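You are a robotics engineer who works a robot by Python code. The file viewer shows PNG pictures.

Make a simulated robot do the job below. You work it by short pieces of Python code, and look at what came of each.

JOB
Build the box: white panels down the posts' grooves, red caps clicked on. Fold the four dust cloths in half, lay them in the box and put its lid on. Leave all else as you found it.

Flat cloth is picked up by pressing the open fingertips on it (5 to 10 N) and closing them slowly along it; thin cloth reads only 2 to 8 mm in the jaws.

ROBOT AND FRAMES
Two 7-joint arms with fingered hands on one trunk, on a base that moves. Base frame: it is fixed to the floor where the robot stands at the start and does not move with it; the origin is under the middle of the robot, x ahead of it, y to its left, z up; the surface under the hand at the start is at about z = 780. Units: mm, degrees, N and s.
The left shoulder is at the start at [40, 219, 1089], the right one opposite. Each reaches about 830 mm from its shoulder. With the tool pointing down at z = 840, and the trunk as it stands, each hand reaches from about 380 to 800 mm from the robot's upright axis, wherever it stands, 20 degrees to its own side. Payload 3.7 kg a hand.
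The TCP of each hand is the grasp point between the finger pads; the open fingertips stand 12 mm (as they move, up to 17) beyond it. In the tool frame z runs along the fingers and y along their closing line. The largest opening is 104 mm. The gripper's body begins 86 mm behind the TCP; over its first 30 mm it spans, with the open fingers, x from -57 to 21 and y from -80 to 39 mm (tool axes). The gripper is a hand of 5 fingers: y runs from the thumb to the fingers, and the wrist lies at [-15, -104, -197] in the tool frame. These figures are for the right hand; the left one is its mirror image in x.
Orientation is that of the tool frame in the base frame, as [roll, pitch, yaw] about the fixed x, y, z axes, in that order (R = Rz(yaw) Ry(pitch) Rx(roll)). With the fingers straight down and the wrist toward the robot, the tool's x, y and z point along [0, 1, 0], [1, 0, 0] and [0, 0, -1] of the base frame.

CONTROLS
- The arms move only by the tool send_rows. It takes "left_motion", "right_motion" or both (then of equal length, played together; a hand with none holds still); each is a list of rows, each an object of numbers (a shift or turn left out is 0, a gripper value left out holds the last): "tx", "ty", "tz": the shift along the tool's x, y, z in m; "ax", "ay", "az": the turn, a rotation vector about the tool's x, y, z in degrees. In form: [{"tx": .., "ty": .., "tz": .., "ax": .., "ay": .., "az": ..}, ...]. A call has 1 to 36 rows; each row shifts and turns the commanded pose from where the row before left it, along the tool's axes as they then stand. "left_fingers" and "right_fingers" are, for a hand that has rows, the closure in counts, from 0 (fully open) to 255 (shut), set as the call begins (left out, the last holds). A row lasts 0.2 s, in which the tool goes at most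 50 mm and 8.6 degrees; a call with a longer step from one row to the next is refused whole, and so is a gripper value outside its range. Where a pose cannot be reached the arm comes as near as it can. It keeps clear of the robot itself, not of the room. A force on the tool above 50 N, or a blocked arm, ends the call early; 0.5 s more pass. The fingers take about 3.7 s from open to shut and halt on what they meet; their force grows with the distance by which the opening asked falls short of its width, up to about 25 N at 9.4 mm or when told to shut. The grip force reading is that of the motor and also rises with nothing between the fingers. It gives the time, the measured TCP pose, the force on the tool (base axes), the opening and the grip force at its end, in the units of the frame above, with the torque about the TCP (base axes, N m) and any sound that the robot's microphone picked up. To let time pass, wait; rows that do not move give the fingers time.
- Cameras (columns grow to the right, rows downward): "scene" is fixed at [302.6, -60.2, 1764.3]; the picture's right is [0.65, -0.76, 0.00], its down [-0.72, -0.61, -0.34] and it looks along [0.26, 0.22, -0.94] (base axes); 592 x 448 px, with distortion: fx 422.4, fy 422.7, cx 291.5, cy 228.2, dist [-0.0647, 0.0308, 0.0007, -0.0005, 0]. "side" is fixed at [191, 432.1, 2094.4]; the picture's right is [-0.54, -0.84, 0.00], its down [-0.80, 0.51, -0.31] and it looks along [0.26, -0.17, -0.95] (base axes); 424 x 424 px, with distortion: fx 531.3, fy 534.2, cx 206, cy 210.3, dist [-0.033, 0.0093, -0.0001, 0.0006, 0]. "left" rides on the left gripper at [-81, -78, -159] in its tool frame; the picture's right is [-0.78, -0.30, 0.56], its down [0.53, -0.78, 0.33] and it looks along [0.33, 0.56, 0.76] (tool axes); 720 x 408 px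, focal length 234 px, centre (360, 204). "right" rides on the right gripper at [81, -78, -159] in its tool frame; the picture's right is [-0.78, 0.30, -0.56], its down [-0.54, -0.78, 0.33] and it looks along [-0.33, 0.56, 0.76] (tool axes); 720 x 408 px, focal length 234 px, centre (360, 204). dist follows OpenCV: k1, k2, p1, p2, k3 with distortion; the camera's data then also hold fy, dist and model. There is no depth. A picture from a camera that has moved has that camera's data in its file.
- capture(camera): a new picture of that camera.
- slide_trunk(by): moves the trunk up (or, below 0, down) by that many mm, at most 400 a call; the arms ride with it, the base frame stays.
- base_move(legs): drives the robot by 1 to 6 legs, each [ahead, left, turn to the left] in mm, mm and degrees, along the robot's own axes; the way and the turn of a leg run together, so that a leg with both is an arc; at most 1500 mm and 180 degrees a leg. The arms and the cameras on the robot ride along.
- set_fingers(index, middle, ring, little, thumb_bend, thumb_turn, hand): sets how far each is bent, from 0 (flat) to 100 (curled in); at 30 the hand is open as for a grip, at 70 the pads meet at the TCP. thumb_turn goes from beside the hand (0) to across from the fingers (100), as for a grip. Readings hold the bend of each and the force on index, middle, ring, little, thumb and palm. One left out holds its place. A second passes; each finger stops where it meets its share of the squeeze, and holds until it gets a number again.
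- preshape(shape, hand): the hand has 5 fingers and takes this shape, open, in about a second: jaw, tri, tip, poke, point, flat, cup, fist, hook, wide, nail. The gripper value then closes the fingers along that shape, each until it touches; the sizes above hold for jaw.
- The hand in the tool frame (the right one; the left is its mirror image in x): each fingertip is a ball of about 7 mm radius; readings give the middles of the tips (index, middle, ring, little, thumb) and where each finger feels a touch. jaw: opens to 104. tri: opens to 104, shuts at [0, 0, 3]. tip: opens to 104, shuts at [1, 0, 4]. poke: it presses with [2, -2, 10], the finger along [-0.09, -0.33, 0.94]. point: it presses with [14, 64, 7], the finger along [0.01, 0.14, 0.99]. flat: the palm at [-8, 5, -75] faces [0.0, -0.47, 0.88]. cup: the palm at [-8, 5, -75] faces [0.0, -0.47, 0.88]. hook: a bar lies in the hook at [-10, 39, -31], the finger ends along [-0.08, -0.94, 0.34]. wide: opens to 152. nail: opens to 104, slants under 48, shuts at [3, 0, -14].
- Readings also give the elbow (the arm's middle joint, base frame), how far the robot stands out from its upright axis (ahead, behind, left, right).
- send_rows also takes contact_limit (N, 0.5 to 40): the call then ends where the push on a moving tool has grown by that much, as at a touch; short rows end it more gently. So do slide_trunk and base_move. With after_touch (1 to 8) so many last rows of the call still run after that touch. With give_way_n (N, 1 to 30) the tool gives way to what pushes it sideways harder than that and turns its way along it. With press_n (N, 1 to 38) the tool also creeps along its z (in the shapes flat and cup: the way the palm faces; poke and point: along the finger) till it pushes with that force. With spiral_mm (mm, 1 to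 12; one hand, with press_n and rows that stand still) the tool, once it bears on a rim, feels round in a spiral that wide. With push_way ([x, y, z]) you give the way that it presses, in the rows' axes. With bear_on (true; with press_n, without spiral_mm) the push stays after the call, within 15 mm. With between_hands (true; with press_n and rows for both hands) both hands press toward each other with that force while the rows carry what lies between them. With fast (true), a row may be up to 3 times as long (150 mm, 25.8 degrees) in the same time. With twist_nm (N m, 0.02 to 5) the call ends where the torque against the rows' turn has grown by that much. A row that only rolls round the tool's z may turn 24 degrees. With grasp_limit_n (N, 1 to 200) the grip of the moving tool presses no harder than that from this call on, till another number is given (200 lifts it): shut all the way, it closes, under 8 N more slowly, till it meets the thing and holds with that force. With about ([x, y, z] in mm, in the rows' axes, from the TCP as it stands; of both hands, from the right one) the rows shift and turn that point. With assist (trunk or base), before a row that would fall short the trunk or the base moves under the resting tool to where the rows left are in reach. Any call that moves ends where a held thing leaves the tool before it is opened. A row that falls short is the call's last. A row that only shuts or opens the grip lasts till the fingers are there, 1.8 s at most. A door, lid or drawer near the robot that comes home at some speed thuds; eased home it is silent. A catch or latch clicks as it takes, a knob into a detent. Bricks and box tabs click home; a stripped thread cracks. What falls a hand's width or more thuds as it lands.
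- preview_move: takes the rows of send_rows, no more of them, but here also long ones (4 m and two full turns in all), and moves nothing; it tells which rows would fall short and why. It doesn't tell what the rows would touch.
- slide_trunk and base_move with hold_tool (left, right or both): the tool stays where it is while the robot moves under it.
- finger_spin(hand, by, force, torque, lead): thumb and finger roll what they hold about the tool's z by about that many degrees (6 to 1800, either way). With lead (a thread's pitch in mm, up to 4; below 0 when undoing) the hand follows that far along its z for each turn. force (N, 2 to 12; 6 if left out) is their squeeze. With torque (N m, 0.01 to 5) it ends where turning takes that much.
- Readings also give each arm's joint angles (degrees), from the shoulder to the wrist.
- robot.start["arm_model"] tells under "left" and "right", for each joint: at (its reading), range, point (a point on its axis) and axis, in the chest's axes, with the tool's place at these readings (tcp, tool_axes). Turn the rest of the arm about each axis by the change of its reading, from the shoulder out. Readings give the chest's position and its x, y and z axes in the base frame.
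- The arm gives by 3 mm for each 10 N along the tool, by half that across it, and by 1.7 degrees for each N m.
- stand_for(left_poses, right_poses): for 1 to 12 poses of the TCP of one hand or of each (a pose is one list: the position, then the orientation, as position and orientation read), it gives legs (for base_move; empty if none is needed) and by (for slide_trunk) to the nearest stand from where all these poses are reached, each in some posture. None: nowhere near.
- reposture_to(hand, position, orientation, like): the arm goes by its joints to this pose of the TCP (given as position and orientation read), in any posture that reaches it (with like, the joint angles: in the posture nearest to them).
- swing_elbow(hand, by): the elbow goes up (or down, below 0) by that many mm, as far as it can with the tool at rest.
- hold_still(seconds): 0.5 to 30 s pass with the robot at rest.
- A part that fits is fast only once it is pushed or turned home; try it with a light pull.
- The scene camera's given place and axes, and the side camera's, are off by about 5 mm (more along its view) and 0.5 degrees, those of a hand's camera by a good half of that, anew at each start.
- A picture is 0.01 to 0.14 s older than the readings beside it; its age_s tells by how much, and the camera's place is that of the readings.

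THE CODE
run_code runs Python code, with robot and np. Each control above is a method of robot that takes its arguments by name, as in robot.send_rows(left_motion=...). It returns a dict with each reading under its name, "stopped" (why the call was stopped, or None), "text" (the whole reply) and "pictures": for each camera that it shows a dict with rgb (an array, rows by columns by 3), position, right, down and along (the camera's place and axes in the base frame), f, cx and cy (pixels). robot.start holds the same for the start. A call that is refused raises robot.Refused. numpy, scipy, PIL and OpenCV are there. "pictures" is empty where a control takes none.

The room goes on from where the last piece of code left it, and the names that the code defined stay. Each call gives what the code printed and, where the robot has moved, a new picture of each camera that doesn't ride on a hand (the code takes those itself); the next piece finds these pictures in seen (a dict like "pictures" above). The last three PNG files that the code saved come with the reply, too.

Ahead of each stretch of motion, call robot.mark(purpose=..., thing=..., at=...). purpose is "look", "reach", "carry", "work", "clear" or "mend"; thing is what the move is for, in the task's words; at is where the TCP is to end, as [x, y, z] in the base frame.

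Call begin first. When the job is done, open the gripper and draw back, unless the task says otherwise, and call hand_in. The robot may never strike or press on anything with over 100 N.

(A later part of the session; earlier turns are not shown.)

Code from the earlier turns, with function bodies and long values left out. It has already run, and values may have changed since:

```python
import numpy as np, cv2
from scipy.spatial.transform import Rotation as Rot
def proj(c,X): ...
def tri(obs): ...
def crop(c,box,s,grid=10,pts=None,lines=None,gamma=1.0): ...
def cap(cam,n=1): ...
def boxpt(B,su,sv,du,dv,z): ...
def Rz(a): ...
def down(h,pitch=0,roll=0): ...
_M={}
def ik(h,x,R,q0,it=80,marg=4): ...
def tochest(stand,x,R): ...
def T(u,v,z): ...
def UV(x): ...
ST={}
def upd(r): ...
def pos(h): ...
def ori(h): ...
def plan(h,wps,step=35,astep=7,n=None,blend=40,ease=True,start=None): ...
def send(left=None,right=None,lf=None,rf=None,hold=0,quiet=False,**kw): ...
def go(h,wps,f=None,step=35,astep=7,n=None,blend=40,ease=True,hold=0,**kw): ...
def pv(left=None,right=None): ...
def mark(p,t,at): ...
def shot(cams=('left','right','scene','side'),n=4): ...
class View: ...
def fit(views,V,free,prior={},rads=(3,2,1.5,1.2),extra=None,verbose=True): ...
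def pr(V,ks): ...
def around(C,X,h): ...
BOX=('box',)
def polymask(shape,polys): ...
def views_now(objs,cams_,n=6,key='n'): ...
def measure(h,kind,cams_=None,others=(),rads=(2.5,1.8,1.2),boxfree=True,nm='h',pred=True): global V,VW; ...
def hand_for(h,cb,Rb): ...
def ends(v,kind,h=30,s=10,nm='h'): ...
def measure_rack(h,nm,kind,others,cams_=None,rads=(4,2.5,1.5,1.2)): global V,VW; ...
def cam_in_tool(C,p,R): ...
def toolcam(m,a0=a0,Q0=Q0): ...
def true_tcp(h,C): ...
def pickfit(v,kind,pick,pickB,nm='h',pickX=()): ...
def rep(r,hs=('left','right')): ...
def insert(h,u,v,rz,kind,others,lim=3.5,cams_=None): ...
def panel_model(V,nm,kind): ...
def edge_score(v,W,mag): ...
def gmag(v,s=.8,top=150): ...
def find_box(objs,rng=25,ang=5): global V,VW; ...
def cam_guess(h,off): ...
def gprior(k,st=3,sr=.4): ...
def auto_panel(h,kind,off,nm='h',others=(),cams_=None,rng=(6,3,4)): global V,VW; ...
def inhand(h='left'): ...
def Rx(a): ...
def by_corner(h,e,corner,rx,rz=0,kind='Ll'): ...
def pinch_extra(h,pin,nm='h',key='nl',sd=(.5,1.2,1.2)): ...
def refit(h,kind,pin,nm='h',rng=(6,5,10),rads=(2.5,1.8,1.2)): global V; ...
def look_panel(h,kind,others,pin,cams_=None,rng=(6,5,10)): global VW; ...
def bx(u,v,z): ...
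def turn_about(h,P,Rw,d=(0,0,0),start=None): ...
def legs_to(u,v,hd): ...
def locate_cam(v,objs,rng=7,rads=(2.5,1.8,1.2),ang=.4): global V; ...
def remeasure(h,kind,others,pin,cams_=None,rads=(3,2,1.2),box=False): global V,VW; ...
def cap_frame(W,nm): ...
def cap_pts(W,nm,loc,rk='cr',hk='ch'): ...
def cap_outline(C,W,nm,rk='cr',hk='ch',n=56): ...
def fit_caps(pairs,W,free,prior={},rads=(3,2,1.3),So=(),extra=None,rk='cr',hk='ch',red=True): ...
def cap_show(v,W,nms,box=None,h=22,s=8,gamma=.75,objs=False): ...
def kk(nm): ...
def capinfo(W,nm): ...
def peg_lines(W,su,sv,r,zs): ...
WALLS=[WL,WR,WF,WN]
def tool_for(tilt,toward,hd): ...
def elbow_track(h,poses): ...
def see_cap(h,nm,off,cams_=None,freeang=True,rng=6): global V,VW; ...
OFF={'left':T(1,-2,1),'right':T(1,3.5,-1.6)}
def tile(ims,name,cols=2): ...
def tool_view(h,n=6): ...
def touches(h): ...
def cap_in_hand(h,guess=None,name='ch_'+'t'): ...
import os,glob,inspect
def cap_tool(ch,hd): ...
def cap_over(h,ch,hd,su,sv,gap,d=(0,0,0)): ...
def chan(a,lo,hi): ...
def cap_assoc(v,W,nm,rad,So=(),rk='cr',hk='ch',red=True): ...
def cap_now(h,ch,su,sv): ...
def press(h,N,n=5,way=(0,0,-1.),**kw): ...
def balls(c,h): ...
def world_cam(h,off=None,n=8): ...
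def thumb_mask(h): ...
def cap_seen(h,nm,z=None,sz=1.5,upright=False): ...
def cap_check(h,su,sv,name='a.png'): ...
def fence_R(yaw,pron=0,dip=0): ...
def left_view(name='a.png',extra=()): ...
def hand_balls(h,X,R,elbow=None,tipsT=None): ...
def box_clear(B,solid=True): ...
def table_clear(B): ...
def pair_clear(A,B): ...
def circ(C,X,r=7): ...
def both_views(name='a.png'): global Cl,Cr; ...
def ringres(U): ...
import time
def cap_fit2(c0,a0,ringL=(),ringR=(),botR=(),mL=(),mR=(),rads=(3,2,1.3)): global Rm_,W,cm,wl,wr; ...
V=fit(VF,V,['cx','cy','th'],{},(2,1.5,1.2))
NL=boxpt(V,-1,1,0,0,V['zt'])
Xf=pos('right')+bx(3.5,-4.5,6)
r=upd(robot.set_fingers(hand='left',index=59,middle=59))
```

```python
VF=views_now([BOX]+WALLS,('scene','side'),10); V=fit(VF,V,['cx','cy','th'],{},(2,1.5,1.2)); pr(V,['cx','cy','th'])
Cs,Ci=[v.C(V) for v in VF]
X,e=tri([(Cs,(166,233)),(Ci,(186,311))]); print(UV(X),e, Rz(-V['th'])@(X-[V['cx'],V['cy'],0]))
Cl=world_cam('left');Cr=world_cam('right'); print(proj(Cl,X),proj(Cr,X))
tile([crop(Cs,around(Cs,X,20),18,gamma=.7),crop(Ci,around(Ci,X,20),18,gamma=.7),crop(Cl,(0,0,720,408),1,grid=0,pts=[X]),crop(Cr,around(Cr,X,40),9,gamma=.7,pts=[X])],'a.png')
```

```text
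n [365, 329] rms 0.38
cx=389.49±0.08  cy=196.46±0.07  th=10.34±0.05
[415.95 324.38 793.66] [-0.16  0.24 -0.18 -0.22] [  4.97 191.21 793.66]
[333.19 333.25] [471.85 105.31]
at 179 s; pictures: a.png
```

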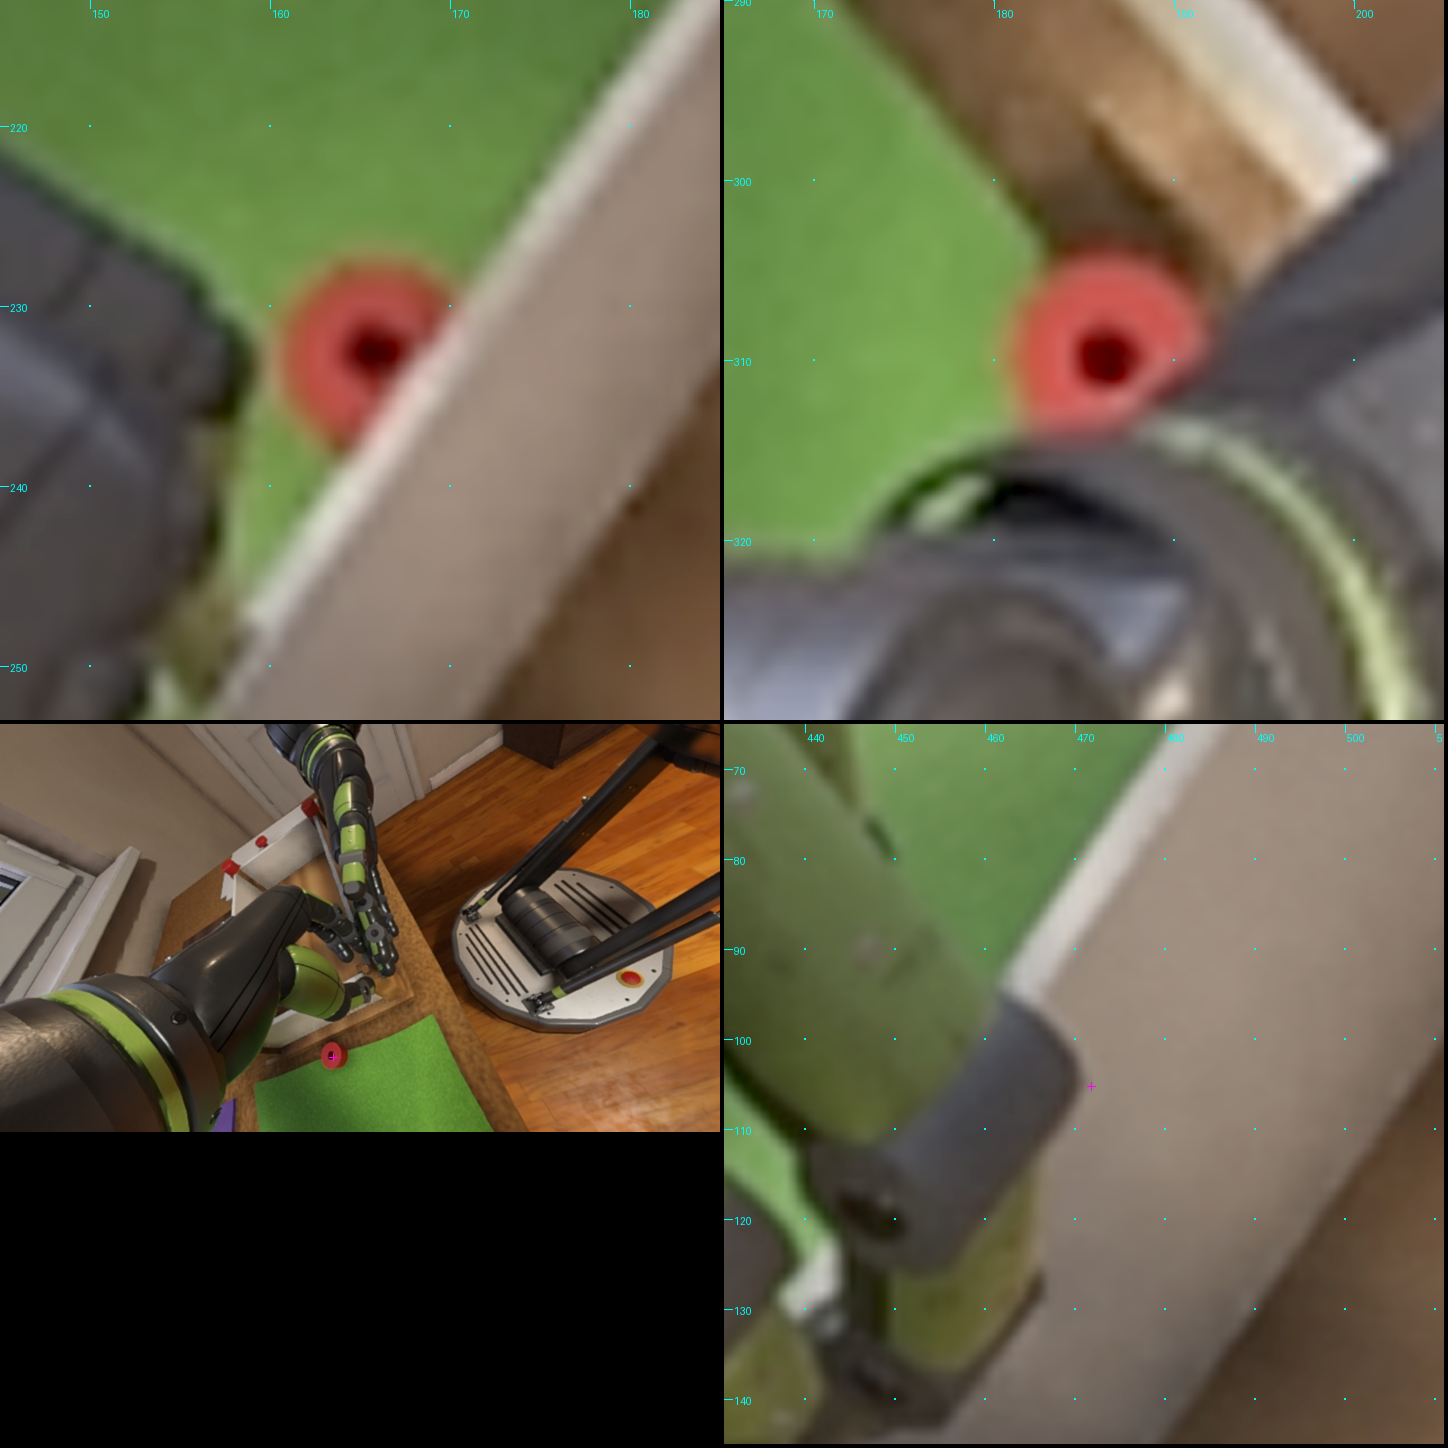

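```python
wl=View('l',world_cam('left',n=12),[],np.zeros((408,720),np.uint8),'none')
m0=np.zeros(VF[0].img.shape[:2],np.uint8)
F3=[View(VF[0].key,VF[0].cam,[],polymask(m0.shape,[[(171.5,227),(162,241),(175,241),(180,227)]]),'sc'),View(VF[1].key,VF[1].cam,[],polymask(VF[1].img.shape[:2],[[(193,307),(187,313),(178,314),(178,320),(200,320)]]),'si')]
W=dict(V);W.update(zip(kk('m'),[X[0],X[1],789,0,-.1]))
def holeres(U):
    c,R=cap_frame(U,'m'); t=c+R[:,2]*U['ch']/2
    return list((proj(F3[0].C(U),t)-(165.8,232.4))/.4)+list((proj(F3[1].C(U),t)-(186.3,309.7))/.4)
W=fit_caps([(wl,'m')]+[(w,'m') for w in F3],W,kk('m'),{},rads=(5,3,2,1.3),extra=holeres); capinfo(W,'m')
c2u,R2u=cap_frame(W,'m')
tile([cap_show(w,W,'m',h=h_,s=600/2/h_) for w,h_ in zip([wl]+F3,(22,12,12))],'a.png',3)
def frame(z,y):
    z=np.array(z,float);z/=np.linalg.norm(z);y=np.array(y,float);y=y-z*(y@z);y/=np.linalg.norm(y);return np.stack([np.cross(y,z),y,z],1)
def stand(): return (ST['chest position'][0],ST['chest position'][1],ST['robot x, y, heading'][2],ST['chest position'][2])
def track(h,poses,q0=None):
    q=np.array(ST[h+'_joint angles'] if q0 is None else q0);st=stand();out=[]
    for X,R in poses:
        q,e,P=ik(h,*tochest(st,X,R),q,it=14,marg=1); out.append(np.r_[UV(Rz(st[2])@P[3]+[st[0],st[1],st[3]]),e,q])
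    return np.array(out)
def margin(h,e): rng=_M[h][5]; return np.minimum(e[:,4:]-rng[:,0],rng[:,1]-e[:,4:]).min()
Rp=down(8); Xp=c2u+[0,0,9]
PLa=plan('left',[(pos('left')+[0,0,50],None),(Xp+[0,0,130],Rp),(Xp,Rp)]); eL=track('left',PLa); print('pick',eL[-1],eL[:,3].max())
res=[]
for u,v,z in[(430,150,1000),(430,150,1050),(480,150,1020),(400,120,1020)]:
  for yaw in(-15,0,15):
    for tw in(-90,-60,-30,0,30,60,90):
      for sg in(1,-1):
        d=Rz(yaw)@T(0,1,0); uu=Rz(yaw)@T(1,0,0); up_=np.array([0,0,1.])
        yl=uu*np.cos(np.radians(tw))+up_*np.sin(np.radians(tw)); tr_=tw+90*sg
        if abs(tr_)>100: continue
        yr=uu*np.cos(np.radians(tr_))+up_*np.sin(np.radians(tr_))
        C_=T(u,v,z); RL=frame(-d,yl);RR=frame(d,yr); XL=C_+d*8;XR=C_-d*9
        Pl=plan('left',[(Xp+[0,0,170],None),(XL,RL)],start=(Xp,Rp),step=60,astep=12); el=track('left',Pl,eL[-1,4:])
        Pr=plan('right',[(pos('right')+T(-20,-100,90),None),(XR-d*50,RR),(XR,RR)],step=60,astep=12); er=track('right',Pr)
        BL=hand_balls('left',XL,RL,T(*el[-1,:3]));BR=hand_balls('right',XR,RR,T(*er[-1,:3]),tipsT=[[9,25,4],[-9,25,4],[-25,-6,-55],[-36,-8,-60],[0,-27,3]])
        res.append((min(margin('left',el),margin('right',er)),max(el[:,3].max(),er[:,3].max()),min(box_clear(BL),box_clear(BR)),min(table_clear(BL),table_clear(BR)),u,v,z,yaw,tw,tr_,len(Pl),len(Pr),el[-1,2],er[-1,2]))
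res=np.array(res); ok=res[(res[:,1]<2)&(res[:,2]>25)&(res[:,3]>40)]; print(ok[np.argsort(-ok[:,0])][:25].round(0))
```

```text
n [70, 33, 40] rms 0.54
m centre UV [415.36 322.21 792.45] tilt 8.3 toward 3 (UV) sd [0.29 0.08 0.47 0.05 0.02]
pick [ 197.74  595.15 1085.98    0.     90.36   54.72 -110.32  124.44   40.04  -64.3    83.56] 5.026624537144535e-13
[[   5.    0.   79.  147.  480.  150. 1020.  -15.    0.  -90.   12.   13.  978. 1016.]
 [   5.    0.   71.  148.  400.  120. 1020.    0.    0.  -90.   12.   12.  959. 1019.]
 [   5.    0.   26.   79.  480.  150. 1020.   15.   30.  -60.   12.   10.  873. 1004.]
 [   5.    0.   54.  114.  430.  150. 1050.    0.   60.  -30.   14.    9.  946.  961.]
 [   5.    0.   47.   78.  430.  150. 1000.    0.  -90.    0.   15.    9. 1097.  864.]
 [   5.    0.   73.  142.  430.  150. 1000.  -15.    0.  -90.   12.   13.  969.  998.]
 [   5.    0.   87.   80.  430.  150. 1050.    0.  -90.    0.   15.    9. 1121.  890.]
 [   5.    0.   42.   80.  430.  150. 1050.    0.   90.    0.   15.    9.  949.  890.]
 [   5.    0.   63.   87.  430.  150. 1000.   15.  -90.    0.   16.    9. 1105.  902.]
 [   5.    0.   26.   60.  430.  150. 1050.   15.   60.  -30.   13.    9.  816.  977.]
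 [   5.    0.  103.  103.  430.  150. 1050.   15.  -90.    0.   16.    9. 1128.  929.]
 [   5.    0.   31.   40.  430.  150. 1050.   15.   90.    0.   14.    9.  819.  929.]
 [   5.    0.   52.  147.  430.  150. 1000.   15.    0.  -90.   12.   12.  959. 1016.]
 [   5.    0.   71.  142.  480.  150. 1020.   15.    0.  -90.   12.   12.  960. 1036.]
 [   5.    0.  102.  178.  430.  150. 1050.   15.    0.  -90.   12.   12.  996. 1042.]
 [   5.    0.   82.   80.  480.  150. 1020.   15.  -90.    0.   16.   10. 1109.  909.]
 [   5.    0.  118.  177.  430.  150. 1050.  -15.    0.  -90.   12.   13. 1002. 1028.]
 [   5.    0.   25.   93.  480.  150. 1020.    0.   60.  -30.   13.   10.  974.  952.]
 [   5.    0.   65.   75.  480.  150. 1020.    0.  -90.    0.   15.   10. 1103.  893.]
 [   5.    0.   83.  161.  480.  150. 1020.    0.    0.  -90.   12.   13.  990. 1024.]
 [   5.    0.   44.   85.  480.  150. 1020.  -15.   30.  -60.   13.   12.  912.  977.]
 [   5.    0.   57.  142.  430.  150. 1000.    0.    0.  -90.   12.   13.  960. 1008.]
 [   5.    0.   59.  126.  480.  150. 1020.    0.   30.  -60.   13.   11.  984.  997.]
 [   5.    0.   25.   94.  430.  150. 1000.    0.   30.  -60.   13.   11.  914.  982.]
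 [   5.    0.   54.  120.  430.  150. 1050.   15.   30.  -60.   12.   10.  914. 1014.]]
at 179 s; pictures: a.png
```

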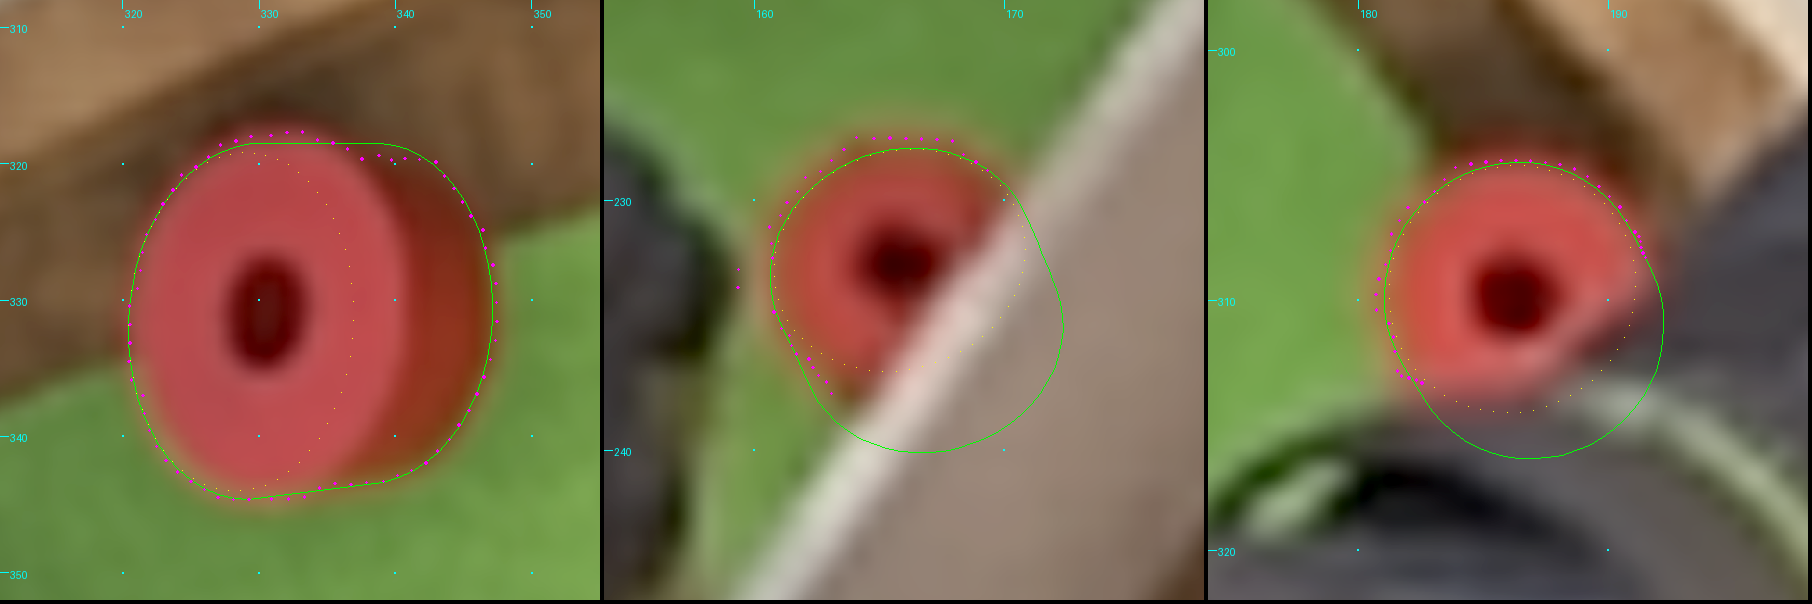

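```python
def ho(u,v,z,yaw,tw,tr_,dip=0):
    Q=Rz(yaw+9); Q=Q@Rot.from_euler('x',dip,degrees=True).as_matrix()
    d=Q@[0,1,0.];uu=Q@[1.,0,0];up_=Q@[0,0,1.]
    f=lambda t:uu*np.cos(np.radians(t))+up_*np.sin(np.radians(t))
    C_=T(u,v,z); return C_,d,frame(-d,f(tw)),frame(d,f(tr_))
NL=boxpt(V,-1,1,0,0,V['zt'])
print(_M['left'][5].T)
for cand in[(430,150,1000,0,0,-90,0),(460,160,1000,0,20,-70,0),(460,170,990,0,0,-90,15),(460,170,1010,0,-90,0,0),(460,170,1030,0,-60,30,0),(450,170,1020,10,-90,0,-10)]:
    C_,d,RL,RR=ho(*cand); XL=C_+d*8;XR=C_-d*9
    Pl=plan('left',[(Xp+[0,0,170],None),(XL,RL)],start=(Xp,Rp)); el=track('left',Pl,eL[-1,4:])
    Pr=plan('right',[(pos('right')+T(-20,-100,90),None),(XR-d*50,RR),(XR,RR)]); er=track('right',Pr)
    print(cand,len(Pl),len(Pr)); print(' L',el[-1],el[:,3].max().round(1)); print(' R',er[-1],er[:,3].max().round(1),er[:,7].max())
    for hd in(30,60,90):
        P2=plan('right',[(NL+[0,0,60],down(hd))],start=(XR,RR)); e2=track('right',P2,er[-1,4:]); print('   NL',hd,len(P2),e2[-1],e2[:,3].max().round(1))
```

```text
[[ -66.  -23. -147.    2. -164. -115. -172.]
 [ 170.  147.  147.  144.  164.  115.  172.]]
(430, 150, 1000, 0, 0, -90, 0) 20 20
 L [153.05 591.2  959.53   0.    46.42  53.54 -59.3  120.42  31.92  -7.92 123.73] 0.0
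 R [ 256.1  -283.58 1008.47    0.     68.69   40.62  -58.99  104.99  -74.75   63.96  -32.51] 0.0 139.30137880124298
   NL 30 21 [ 323.1   -45.89 1142.8     0.     99.56   -4.16  -91.19  107.46 -118.36   87.17  -86.16] 0.0
   NL 60 24 [ 331.27  -92.94 1097.71    0.     90.92    4.38  -84.87  109.38 -118.3    73.97 -121.45] 0.0
   NL 90 27 [ 328.04 -105.38 1045.53    0.     80.86    6.51  -74.94  102.8  -105.15   69.76 -165.12] 0.0
(460, 160, 1000, 0, 20, -70, 0) 20 18
 L [170.46 582.63 964.57   0.    51.3   51.29 -67.47 108.44  51.55  13.45  87.9 ] 0.0
 R [ 256.66 -276.16  994.55    0.     65.75   38.91  -57.48  105.96  -89.29   56.93  -41.61] 0.0 139.20728487687248
   NL 30 19 [ 324.02  -45.95 1137.06    0.     98.45   -4.14  -90.37  107.46 -119.12   88.21  -86.73] 0.0
   NL 60 22 [ 331.25  -93.02 1098.61    0.     91.09    4.39  -85.02  109.38 -118.21   73.81 -121.36] 0.0
   NL 90 25 [ 328.7  -106.74 1050.81    0.     81.88    6.78  -75.98  102.8  -104.44   68.67 -164.81] 0.0
(460, 170, 990, 0, 0, -90, 15) 17 20
 L [ 177.53  604.95 1042.09    0.     73.66   57.92  -82.42  115.98   56.18  -10.91  104.81] 0.0
 R [ 252.63 -267.92  971.87    0.     60.98   37.13  -58.69   96.5   -65.1    52.47  -49.56] 0.0 139.23673621633262
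   NL 30 22 [ 321.67  -45.7  1150.45    0.    101.05   -4.2   -92.28  107.46 -117.36   85.76  -85.41] 0.0
   NL 60 24 [ 331.24  -93.07 1099.18    0.     91.2     4.4   -85.12  109.38 -118.15   73.71 -121.3 ] 0.0
   NL 90 27 [ 327.56 -104.44 1042.12    0.     80.2     6.33  -74.27  102.8  -105.61   70.47 -165.33] 0.0
(460, 170, 1010, 0, -90, 0, 0) 24 15
 L [ 226.32  570.29 1099.57    0.     91.85   48.08  -88.46   94.88  133.19  -57.24  123.89] 0.0
 R [ 188.32 -241.69  868.92    0.     34.53   30.55  -38.8   115.48 -132.05   28.    -87.8 ] 0.0 139.17320908032062
   NL 30 15 [ 321.85  -35.17 1041.81    0.     80.16   -6.18  -76.94  107.47 -133.59  104.17  -98.47] 0.0
   NL 60 16 [ 330.47  -88.84 1067.32    0.     85.12    3.6   -79.86  109.38 -121.54   79.42 -124.67] 0.0
   NL 90 19 [ 330.83 -113.51 1088.04    0.     89.08    8.08  -83.29  102.8   -99.53   61.03 -163.02] 0.0
(460, 170, 1030, 0, -60, 30, 0) 22 16
 L [ 199.56  593.71 1097.5     0.     91.45   54.5   -87.85  107.77  116.15  -38.01  115.46] 0.0
 R [ 180.66 -222.6   851.85    0.     31.3    26.53  -35.98  108.56  -84.54   12.65 -163.49] 0.0 139.32657239842342
   NL 30 15 [ 300.53  -14.95  979.8     0.     67.54  -10.14  -68.03  107.47 -146.62  113.24 -109.88] 0.0
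   NL 60 15 [ 322.72  -76.61 1019.04    0.     75.81    1.26  -71.88  109.38 -127.45   87.93 -130.54] 0.0
   NL 90 16 [ 326.71 -102.83 1036.58    0.     79.12    6.02  -73.18  102.8  -106.37   71.63 -165.68] 0.0
(450, 170, 1020, 10, -90, 0, -10) 26 14
 L [ 195.08  597.18 1086.82    0.     88.46   55.53  -88.85  107.18  133.21  -39.28  128.82] 0.0
 R [ 224.61 -272.37  931.94    0.     49.6    37.58  -47.56  111.88 -107.25   31.81 -103.58] 0.0 139.40933760649997
   NL 30 14 [ 326.26  -41.14 1072.99    0.     86.18   -5.03  -81.32  107.46 -128.36   99.2   -94.07] 0.0
   NL 60 15 [ 330.74  -89.51 1071.14    0.     85.85    3.73  -80.49  109.38 -121.12   78.74 -124.24] 0.0
   NL 90 17 [ 329.29 -108.05 1056.33    0.     82.95    7.03  -77.07  102.8  -103.7    67.53 -164.5 ] 0.0
at 179 s; pictures: none, as the robot has not moved
```

```python
C_,dH,RLh,RRh=ho(450,170,1020,10,-90,0,-10); XLh=C_+dH*8;XRh=C_-dH*9
Xw=XRh-dH*130
PR=plan('right',[(pos('right')+bx(-28,-15,5),None),(pos('right')+T(20,-150,110),None),(Xw,RRh)],step=34,blend=[15,80])
n=len(PR)
Rp=down(9); Xp=c2u+[0,0,9]
PL=[(pos('left'),ori('left'))]*2+plan('left',[(pos('left')+[0,0,45],None)],n=3,ease=False)
PL+=plan('left',[(Xp+[0,0,135],Rp)],start=PL[-1],n=n-5,astep=8)
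print(n,len(PL),np.degrees(max(Rot.from_matrix(a[1].T@b[1]).magnitude() for a,b in zip(PL,PL[1:]))))
def check2(PL,PR,tl=None,tr=None,solid=True):
    el=track('left',PL);er=track('right',PR);o=[]
    for (a,b,e1,e2) in zip(PL,PR,el,er):
        A=hand_balls('left',*a,T(*e1[:3]),tl);B=hand_balls('right',*b,T(*e2[:3]),tr)
        o.append([box_clear(A,solid),box_clear(B,solid),table_clear(A),table_clear(B),pair_clear(A,B),e1[3],e2[3],e1[2],e2[2]])
    print('rows: boxL boxR tabL tabR pair errL errR elbL elbR');print(np.array(o).round(0).T.astype(int)); print(el[-1],er[-1])
check2(PL,PR); pv(PL,PR)
```

```text
15 15 10.638255761245558
rows: boxL boxR tabL tabR pair errL errR elbL elbR
[[  -3   -3    1   14   29   30   33   36   41   47   54   59   62   64   66]
 [  10   24   35   42   51   63   75   88   96  102  106   99  100  105  110]
 [  91   91  106  121  136  137  138  139  140  141  143  144  146  147  148]
 [  63   73   92  111  131  148  158  170  173  170  166  160  153  148  145]
 [  12   22   16   21   39   61   86  117  145  171  199  228  258  264  262]
 [   0    0    0    0    0    0    0    0    0    0    0    0    0    0    0]
 [   0    0    0    0    0    0    0    0    0    0    0    0    0    0    0]
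 [1091 1091 1096 1101 1106 1107 1110 1114 1119 1123 1128 1134 1140 1145 1147]
 [ 886  892  912  932  950  964  973  979  980  978  975  971  967  963  961]]
[ 182.    600.43 1147.3     0.    108.15   56.53 -102.    126.83   64.61  -74.08   73.91] [ 179.31 -333.84  961.48    0.     46.78   51.88  -36.47  105.65  -70.43   37.91 -133.77]
every row is in reach
at 179 s; pictures: scene, side
```

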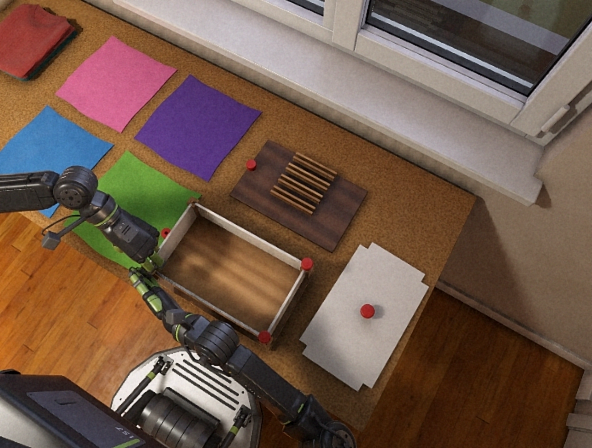

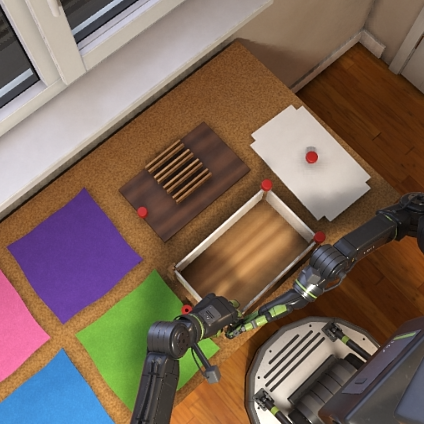

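```python
n=19
PR=plan('right',[(pos('right')+bx(-36,-25,3),None),(pos('right')+T(10,-150,110),None),(Xw,RRh)],n=n,blend=[15,80])
PL=[(pos('left'),ori('left'))]*1+plan('left',[(pos('left')+[0,0,42],None)],n=3,ease=False)
PL+=plan('left',[(Xp+[0,0,135],Rp)],start=PL[-1],n=n-4)
check2(PL,PR)
mark('mend','red cap',Xp)
r=send(PL,PR)
r=upd(robot.preshape(shape='tip',hand='left')); r=upd(robot.preshape(shape='tri',hand='right')); print(ST['left_fingertips'],ST['left_bend'])
I=shot(('left','right'))
tile([crop(I[h],(0,0,720,408),1.3,grid=0) for h in('left','right')],'a.png')
```

```text
rows: boxL boxR tabL tabR pair errL errR elbL elbR
[[  -3    0   12   26   26   28   31   33   36   40   44   48   52   57   59   61   63   65   66]
 [   7   24   35   42   46   53   60   68   77   88   95   99  103  107  101  100  101  106  110]
 [  91  105  119  133  134  135  135  136  137  138  139  140  142  143  144  145  146  147  148]
 [  62   63   76   91  108  124  139  153  164  174  177  175  172  168  164  158  153  148  145]
 [   9   27   35   33   36   50   67   85  103  123  142  160  179  200  222  244  261  262  262]
 [   0    0    0    0    0    0    0    0    0    0    0    0    0    0    0    0    0    0    0]
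 [   0    0    0    0    0    0    0    0    0    0    0    0    0    0    0    0    0    0    0]
 [1091 1096 1100 1105 1106 1108 1110 1113 1115 1118 1121 1124 1127 1130 1133 1137 1140 1144 1145]
 [ 886  887  898  915  931  947  960  970  976  981  983  981  979  976  973  970  966  963  962]]
[ 182.29  600.67 1145.27    0.    107.46   56.6  -101.19  126.83   64.48  -74.46   73.72] [ 179.28 -334.16  962.05    0.     46.9    51.98  -36.67  105.65  -70.28   37.78 -133.84]
t=184.1 left p=[360.6 382.  937.3] uv=[415.92 320.89] head=8.80 z=[0.003, -0.005, -1.0] F=[-0.1, 0.0, -0.1] M=[0.0, -0.02, 0.01] w=20.8 gf=0.1 ff=[0.0, 0.1, 0.0, 0.0, 0.1, 0.0] q=[107.0, 56.9, -99.8, 127.2, 64.7, -75.1, 73.5]
t=184.1 right p=[ 462.1  108.7 1043.8] uv=[473.42  35.07] head=19.49 z=[-0.329, 0.929, -0.168] F=[-0.6, 0.3, -0.5] M=[0.05, -0.12, 0.05] w=0.0 gf=0.1 ff=[0.0, 0.0, 0.0, 0.0, 0.0, 0.0] q=[46.0, 51.2, -34.9, 105.8, -70.6, 39.0, -133.8]
  > left joints allow a turn about the tool's z of: [220.0, -130.0]
  > right joints allow a turn about the tool's z of: [150.0, -30.0]
  elbow left [ 182.2   601.91 1142.  ]
  elbow right [ 178.08 -331.84  957.1 ]
[[-0.7, 57.9, 3.1], [8.7, -4.1, -46.7], [24.6, -7.5, -54.6], [35.8, -7.9, -61.7], [0.2, -60.3, 1.6]] [31.0, 93.0, 95.0, 96.0, 34.0, 97.0]
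at 186 s; pictures: scene, side, a.png
```

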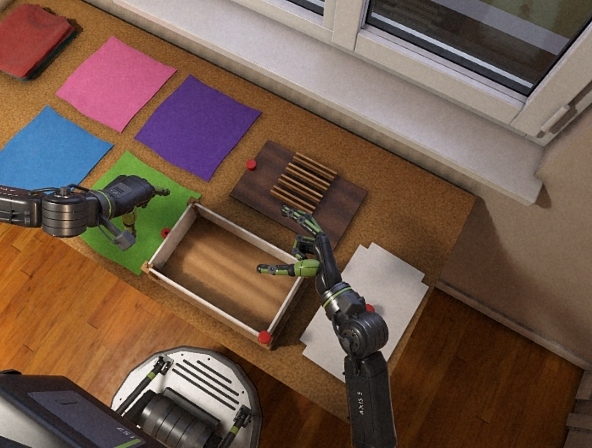

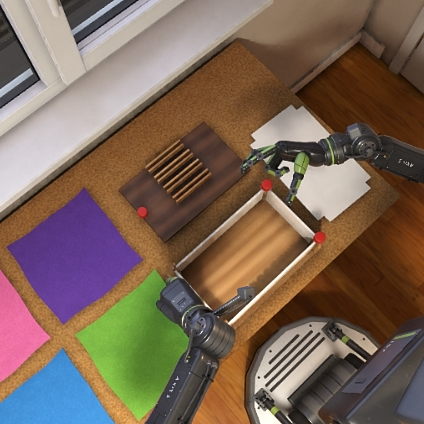

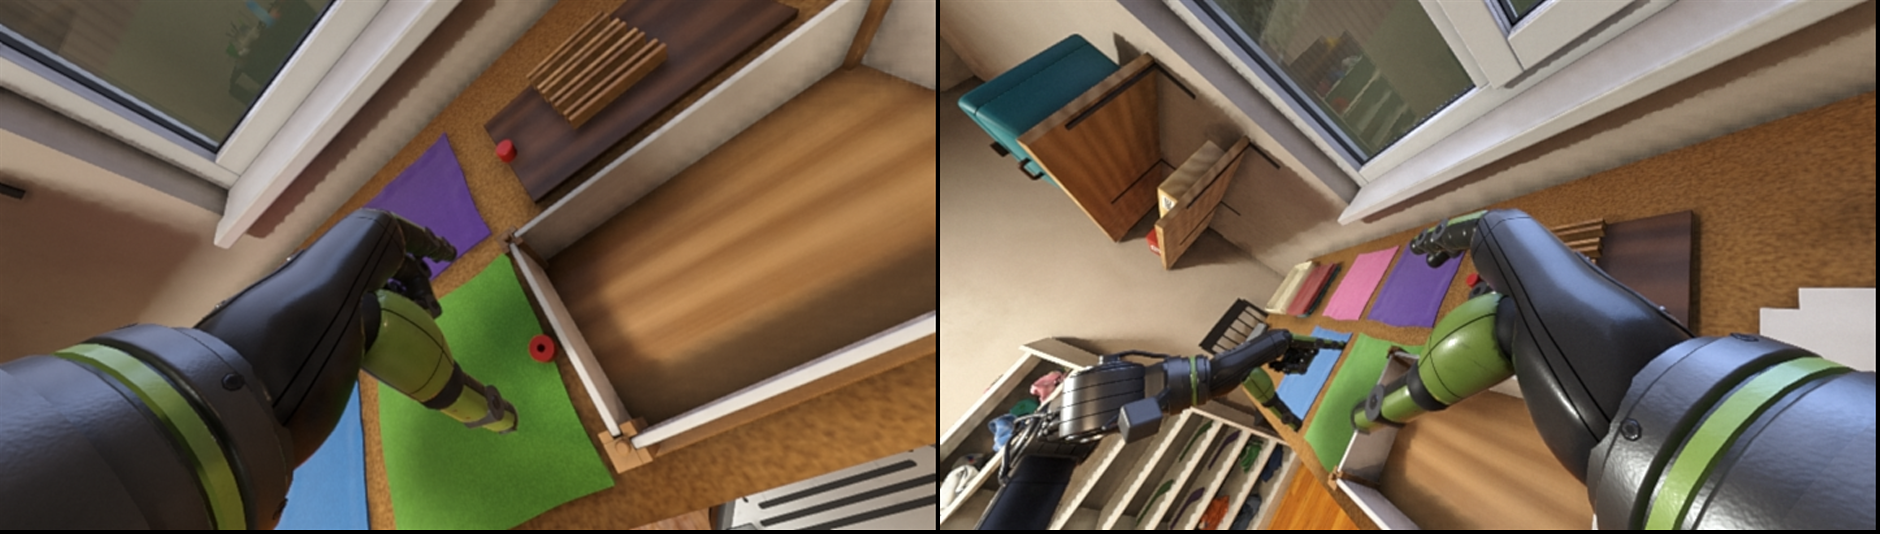

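```python
def cap_pts(W,nm,loc,rk='cr',hk='ch'):
    c,R=cap_frame(W,nm); bt,bb=W.get('cb',2.),W.get('cb2',.25)
    if W.get('flip'): bt,bb=bb,bt
    b=np.where(loc[:,1]>0,bt,bb)
    rr=W[rk]-b+b*np.cos(loc[:,2]); zz=loc[:,1]*(W[hk]/2-b)+b*np.sin(loc[:,2])
    return c+np.stack([rr*np.cos(loc[:,0]),rr*np.sin(loc[:,0]),zz],1)@R.T
pt,Rt=see_cap('left','c3',T(0,-1,0),('left',))
Xp=c2u+[0,0,9]-OFF['left']
r=go('left',[(Xp+[0,0,35],Rp)],f=162,n=9,hold=1)
pt,Rt=see_cap('left','c3',OFF['left'],('left',))
wl=View('l',world_cam('left',n=16),[],thumb_mask('left'),'none'); wl.ring=True
W=dict(V);W.update(zip(kk('m'),[*c2u,0,0]));W.update(flip=1,rb=.7,cb2=.25,ch=18.5)
W=fit_caps([(wl,'m')],W,kk('m')+['cr','ch'],{'mz':(792.4,1.5),'cr':(12.7,.4),'ch':(18.5,1)},rads=(4,3,2,1.3)); capinfo(W,'m'); pr(W,['cr','ch'])
print(ST['left_fingertips'])
tile([cap_show(wl,W,'m',h=25,s=14),crop(wl.cam,(300,170,450,320),5,grid=0)],'a.png')
```

```text
n [496] rms 0.58
left true-told UV [ 1.25 -2.17 -0.75] [-0.18  0.56 -0.1 ]
cap in tool (world model) [-181.1   157.62  145.24]
t=192.5 left p=[358.  386.8 836.4] uv=[414.1  326.03] head=9.10 z=[0.001, 0.007, -1.0] F=[0.1, -0.2, 0.0] M=[0.03, 0.02, 0.02] w=37.0 gf=0.1 ff=[0.0, 0.0, 0.0, 0.0, 0.0, 0.1] q=[93.6, 56.5, -106.8, 127.1, 45.4, -68.6, 81.3]
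  > left joints allow a turn about the tool's z of: [230.0, -100.0]
  elbow left [ 191.46  601.56 1098.9 ]
n [395] rms 0.73
left true-told UV [ 0.22 -2.64  0.15] [-0.28  0.28  0.04]
cap in tool (world model) [-188.18  157.89   44.17]
n [60] rms 0.54
m centre UV [416.21 322.5  792.32] tilt 2.6 toward -167 (UV) sd [0.53 0.75 1.46 0.02 0.04]
cr=12.61±0.15  ch=18.46±0.80
[[1.0, 25.8, 4.1], [8.7, -4.1, -46.7], [24.6, -7.5, -54.6], [37.0, -8.5, -60.9], [0.1, -27.6, 3.3]]
at 193 s; pictures: scene, side, a.png
```

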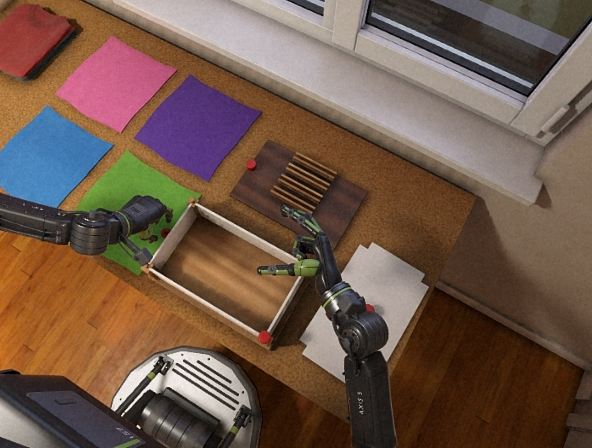

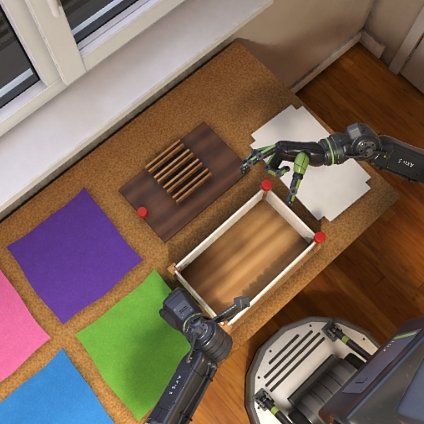

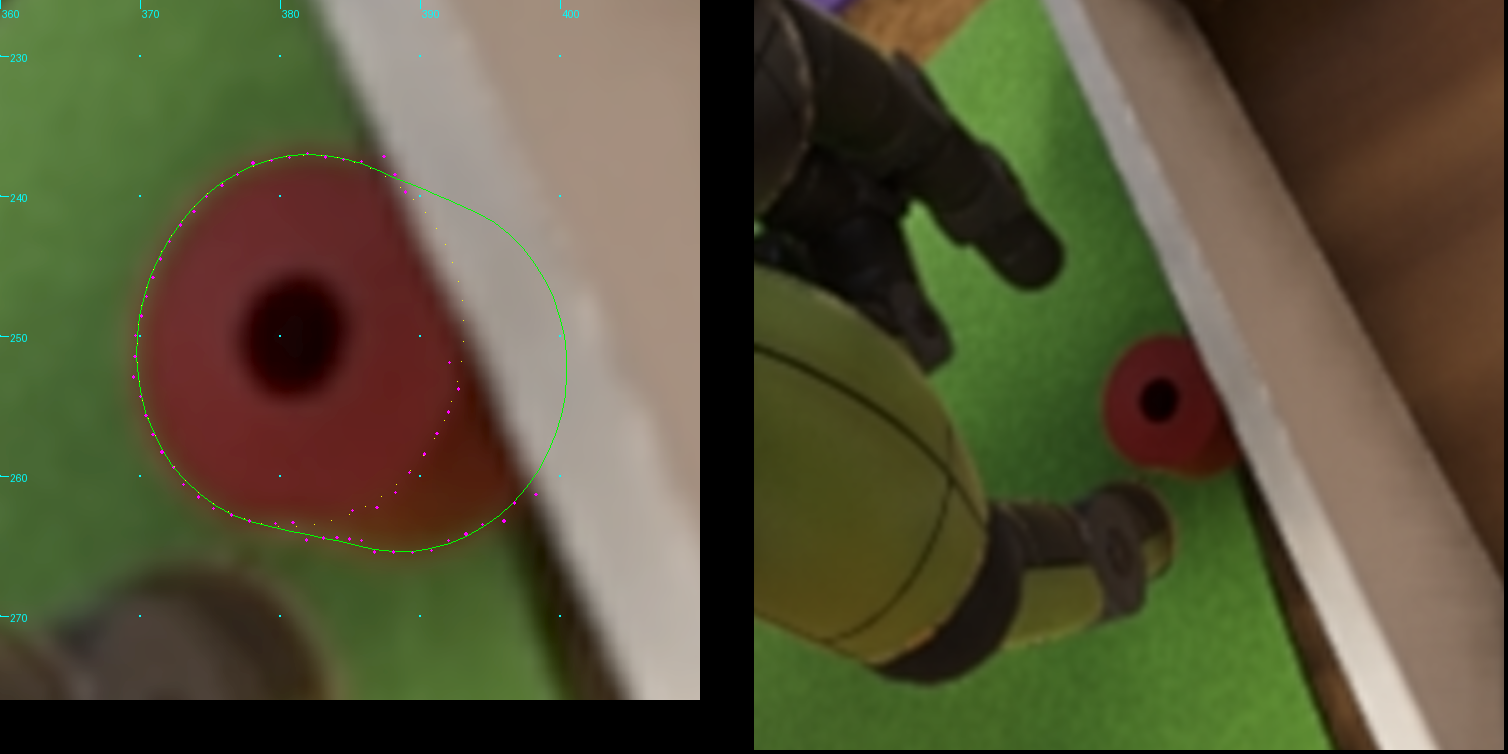

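```python
c2u=(cap_frame(W,'m')[0]+c2u)/2
Xp=c2u-Rp@[.6,-.8,8.2]-OFF['left']; print(Xp-pos('left'))
go('left',[(Xp+[0,0,18],Rp)],n=2,ease=False,quiet=True)
r=go('left',[(Xp,Rp)],n=4,ease=False,contact_limit=2.5)
pt,Rt=see_cap('left','c3',OFF['left'],('left',)); print('cap in tool',Rt.T@(c2u-pt))
I=shot(('scene','side','left'))
tile([crop(I['left'],(300,170,450,320),5,grid=0),crop(I['scene'],(120,190,200,270),9,grid=0),crop(I['side'],(150,270,230,350),9,grid=0)],'a.png',3)
```

```text
[  2.5   -1.26 -35.97]
t=194.7 left p=[361.  385.8 801.2] uv=[416.91 324.58] head=9.10 z=[0.0, 0.0, -1.0] F=[0.2, -0.1, 0.2] M=[0.01, 0.03, 0.01] w=37.0 gf=0.1 ff=[0.0, 0.0, 0.1, 0.0, 0.1, 0.1] q=[88.2, 55.3, -108.0, 124.6, 39.3, -65.9, 83.6]
  > left joints allow a turn about the tool's z of: [40.0, -100.0]
  elbow left [ 196.53  596.5  1081.  ]
n [372] rms 0.85
left true-told UV [ 0.54 -2.69 -0.05] [-0.23  0.33  0.13]
cap in tool (world model) [-186.75  154.36    9.51]
cap in tool [ 0.5  -1.6   8.78]
at 195 s; pictures: scene, side, a.png
```

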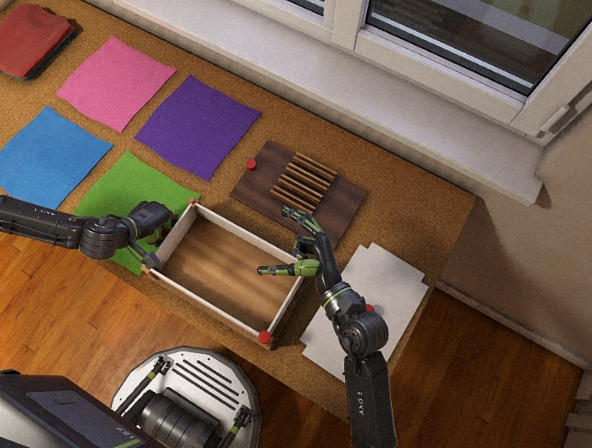

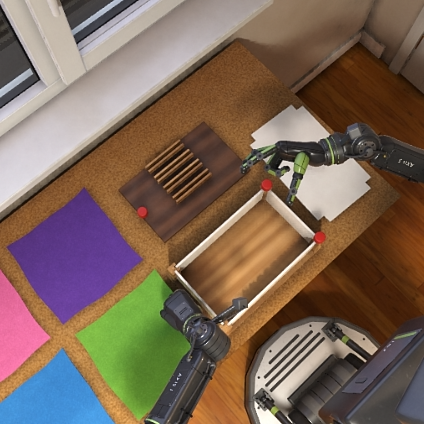

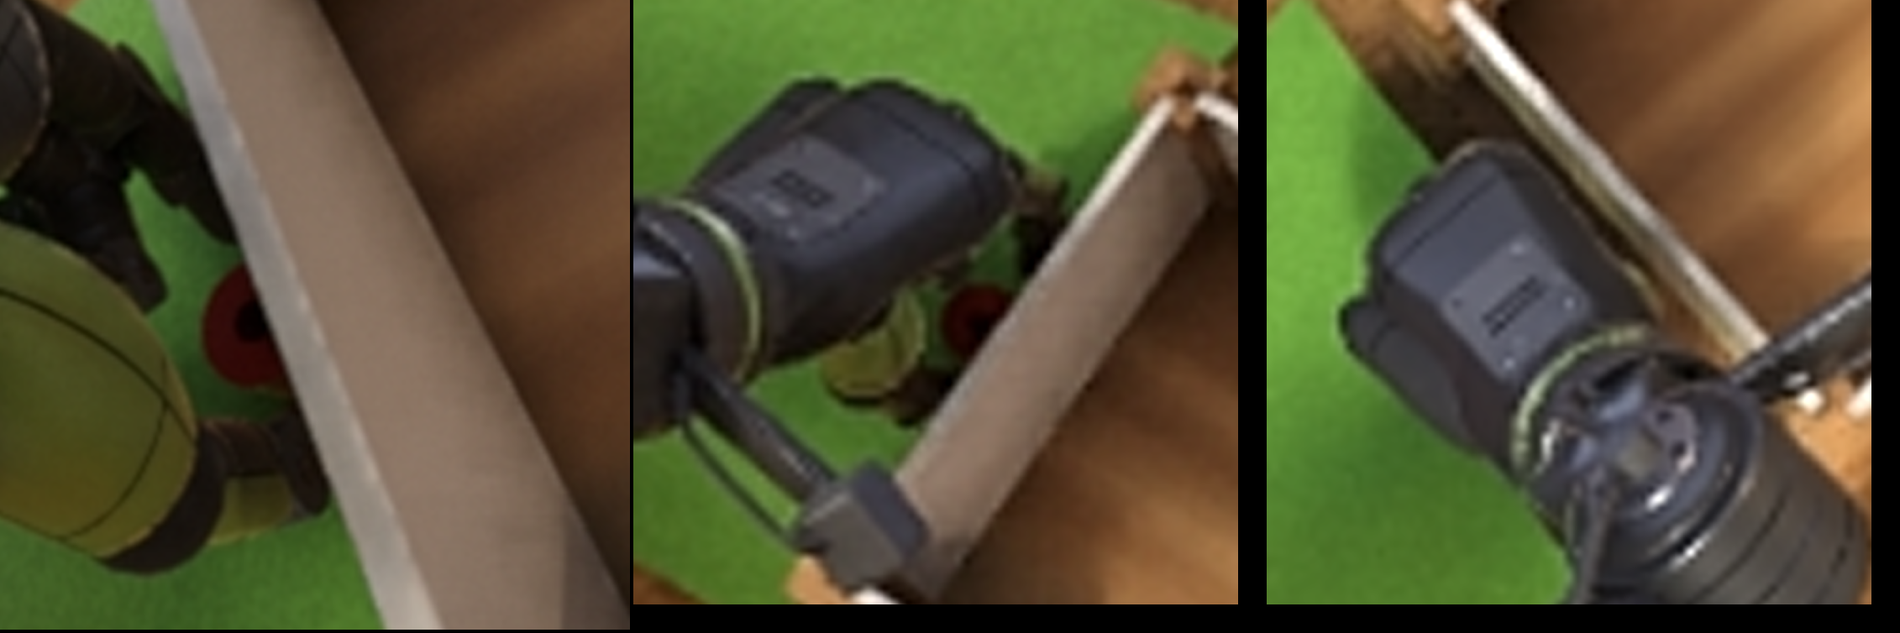

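```python
r=send(left=[(pos('left')-[0,0,1.3],ori('left'))],lf=255,hold=5,grasp_limit_n=10); print(ST['left_fingertips'])
crop(cap('left',6),(320,200,400,290),9,gamma=.6).save('a.png')
```

```text
t=196.3 left p=[360.4 385.2 799.8] uv=[416.22 324.08] head=9.10 z=[0.0, 0.0, -1.0] F=[0.1, 0.1, 0.3] M=[-0.02, 0.03, -0.01] w=17.8 gf=4.4 ff=[4.4, 0.0, 0.1, 0.0, 4.5, 0.0] q=[88.0, 55.2, -108.0, 124.7, 39.1, -65.9, 83.8]
  > left_mean force: [0.03, -0.14, 0.03]
  > left_touch: [[-0.6, 10.7, 3.3], -, -, -, [0.8, -13.8, 4.5]]
  > right_mean force: [-0.45, 0.45, -0.39]
  > left joints allow a turn about the tool's z of: [40.0, -100.0]
  elbow left [ 196.86  596.65 1080.  ]
[[-0.5, 16.3, 4.0], [9.0, -3.2, -55.0], [24.6, -7.2, -62.4], [35.9, -7.5, -66.6], [0.0, -18.4, 2.9]]
at 196 s; pictures: scene, side, a.png
```

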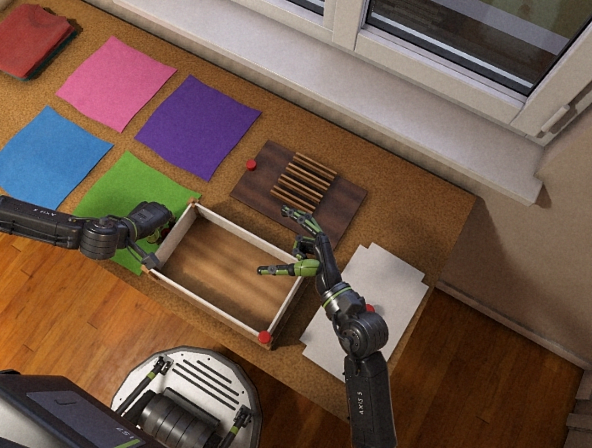

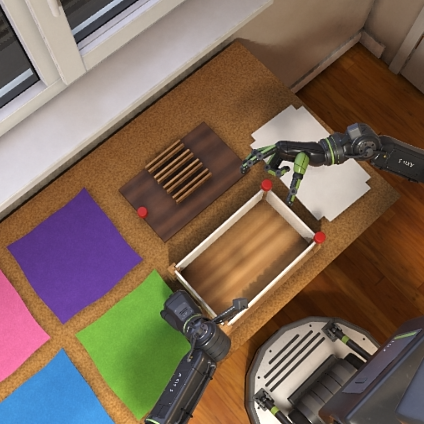

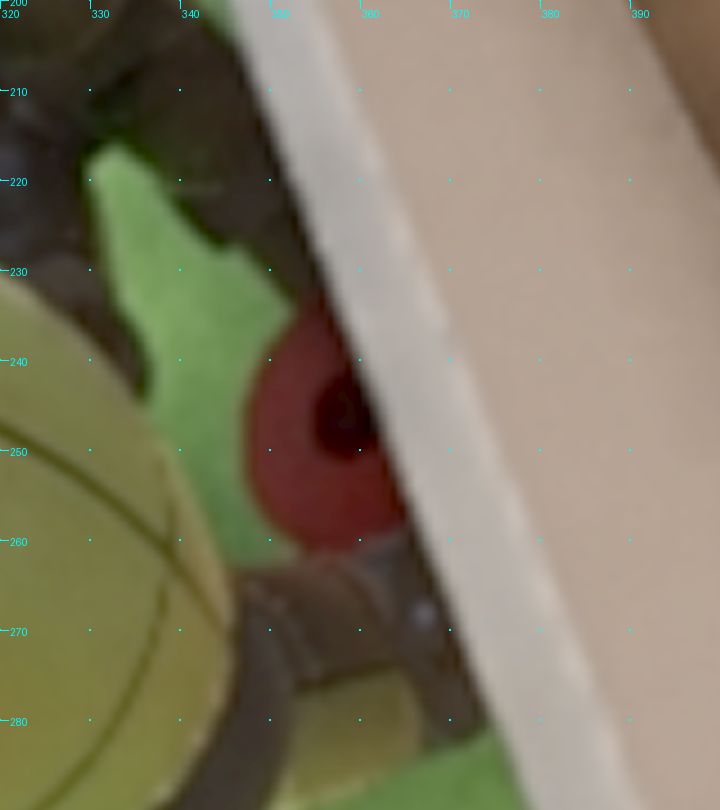

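```python
p0=pos('left')
PL=plan('left',[(p0+T(0,1,14),None)],n=2,ease=False)
PL+=plan('left',[(p0+T(0,8,150),None),(XLh,RLh)],start=PL[-1],astep=7.5,blend=50)
n=len(PL); PR=plan('right',[(XRh-dH*35,RRh)],n=n)
TRI=[[9,25,4],[-9,25,4],[-25,-6,-55],[-36,-8,-60],[0,-27,3]]
check2(PL,PR,tr=TRI); pv(PL,PR)
```

```text
rows: boxL boxR tabL tabR pair errL errR elbL elbR
[[  10   13   16   24   38   60   73   75   77   79   80   81   81   80   80   79   79   80   82   85   90   93   95   98   99]
 [ 110  109  108  108  107  106  106  105  105  104  104  104  104  104  105  105  106  106  106  107  107  108  109  110  110]
 [  18   25   38   66  101  136  157  162  166  170  173  176  179  182  185  184  183  183  183  183  183  184  185  186  187]
 [ 141  140  139  139  138  137  137  136  135  134  133  133  132  131  130  129  128  128  127  125  124  123  122  121  120]
 [ 209  205  198  192  190  190  185  185  188  193  197  193  179  164  150  136  122  108   96   83   71   60   50   40   36]
 [   0    0    0    0    0    0    0    0    0    0    0    0    0    0    0    0    0    0    0    0    0    0    0    0    0]
 [   0    0    0    0    0    0    0    0    0    0    0    0    0    0    0    0    0    0    0    0    0    0    0    0    0]
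 [1084 1087 1093 1106 1121 1135 1145 1146 1146 1145 1144 1142 1139 1135 1131 1126 1121 1116 1110 1104 1099 1093 1088 1084 1082]
 [ 958  958  957  957  957  957  956  956  956  956  956  955  955  955  955  954  954  954  953  953  952  951  951  950  950]]
[ 194.58  596.64 1081.76    0.     86.05   55.69  -86.16  107.27  131.37  -40.15  129.81] [ 213.33 -298.64  949.76    0.     50.54   43.26  -47.48  111.3   -96.25   29.98 -111.38]
every row is in reach
at 196 s; pictures: scene, side
```

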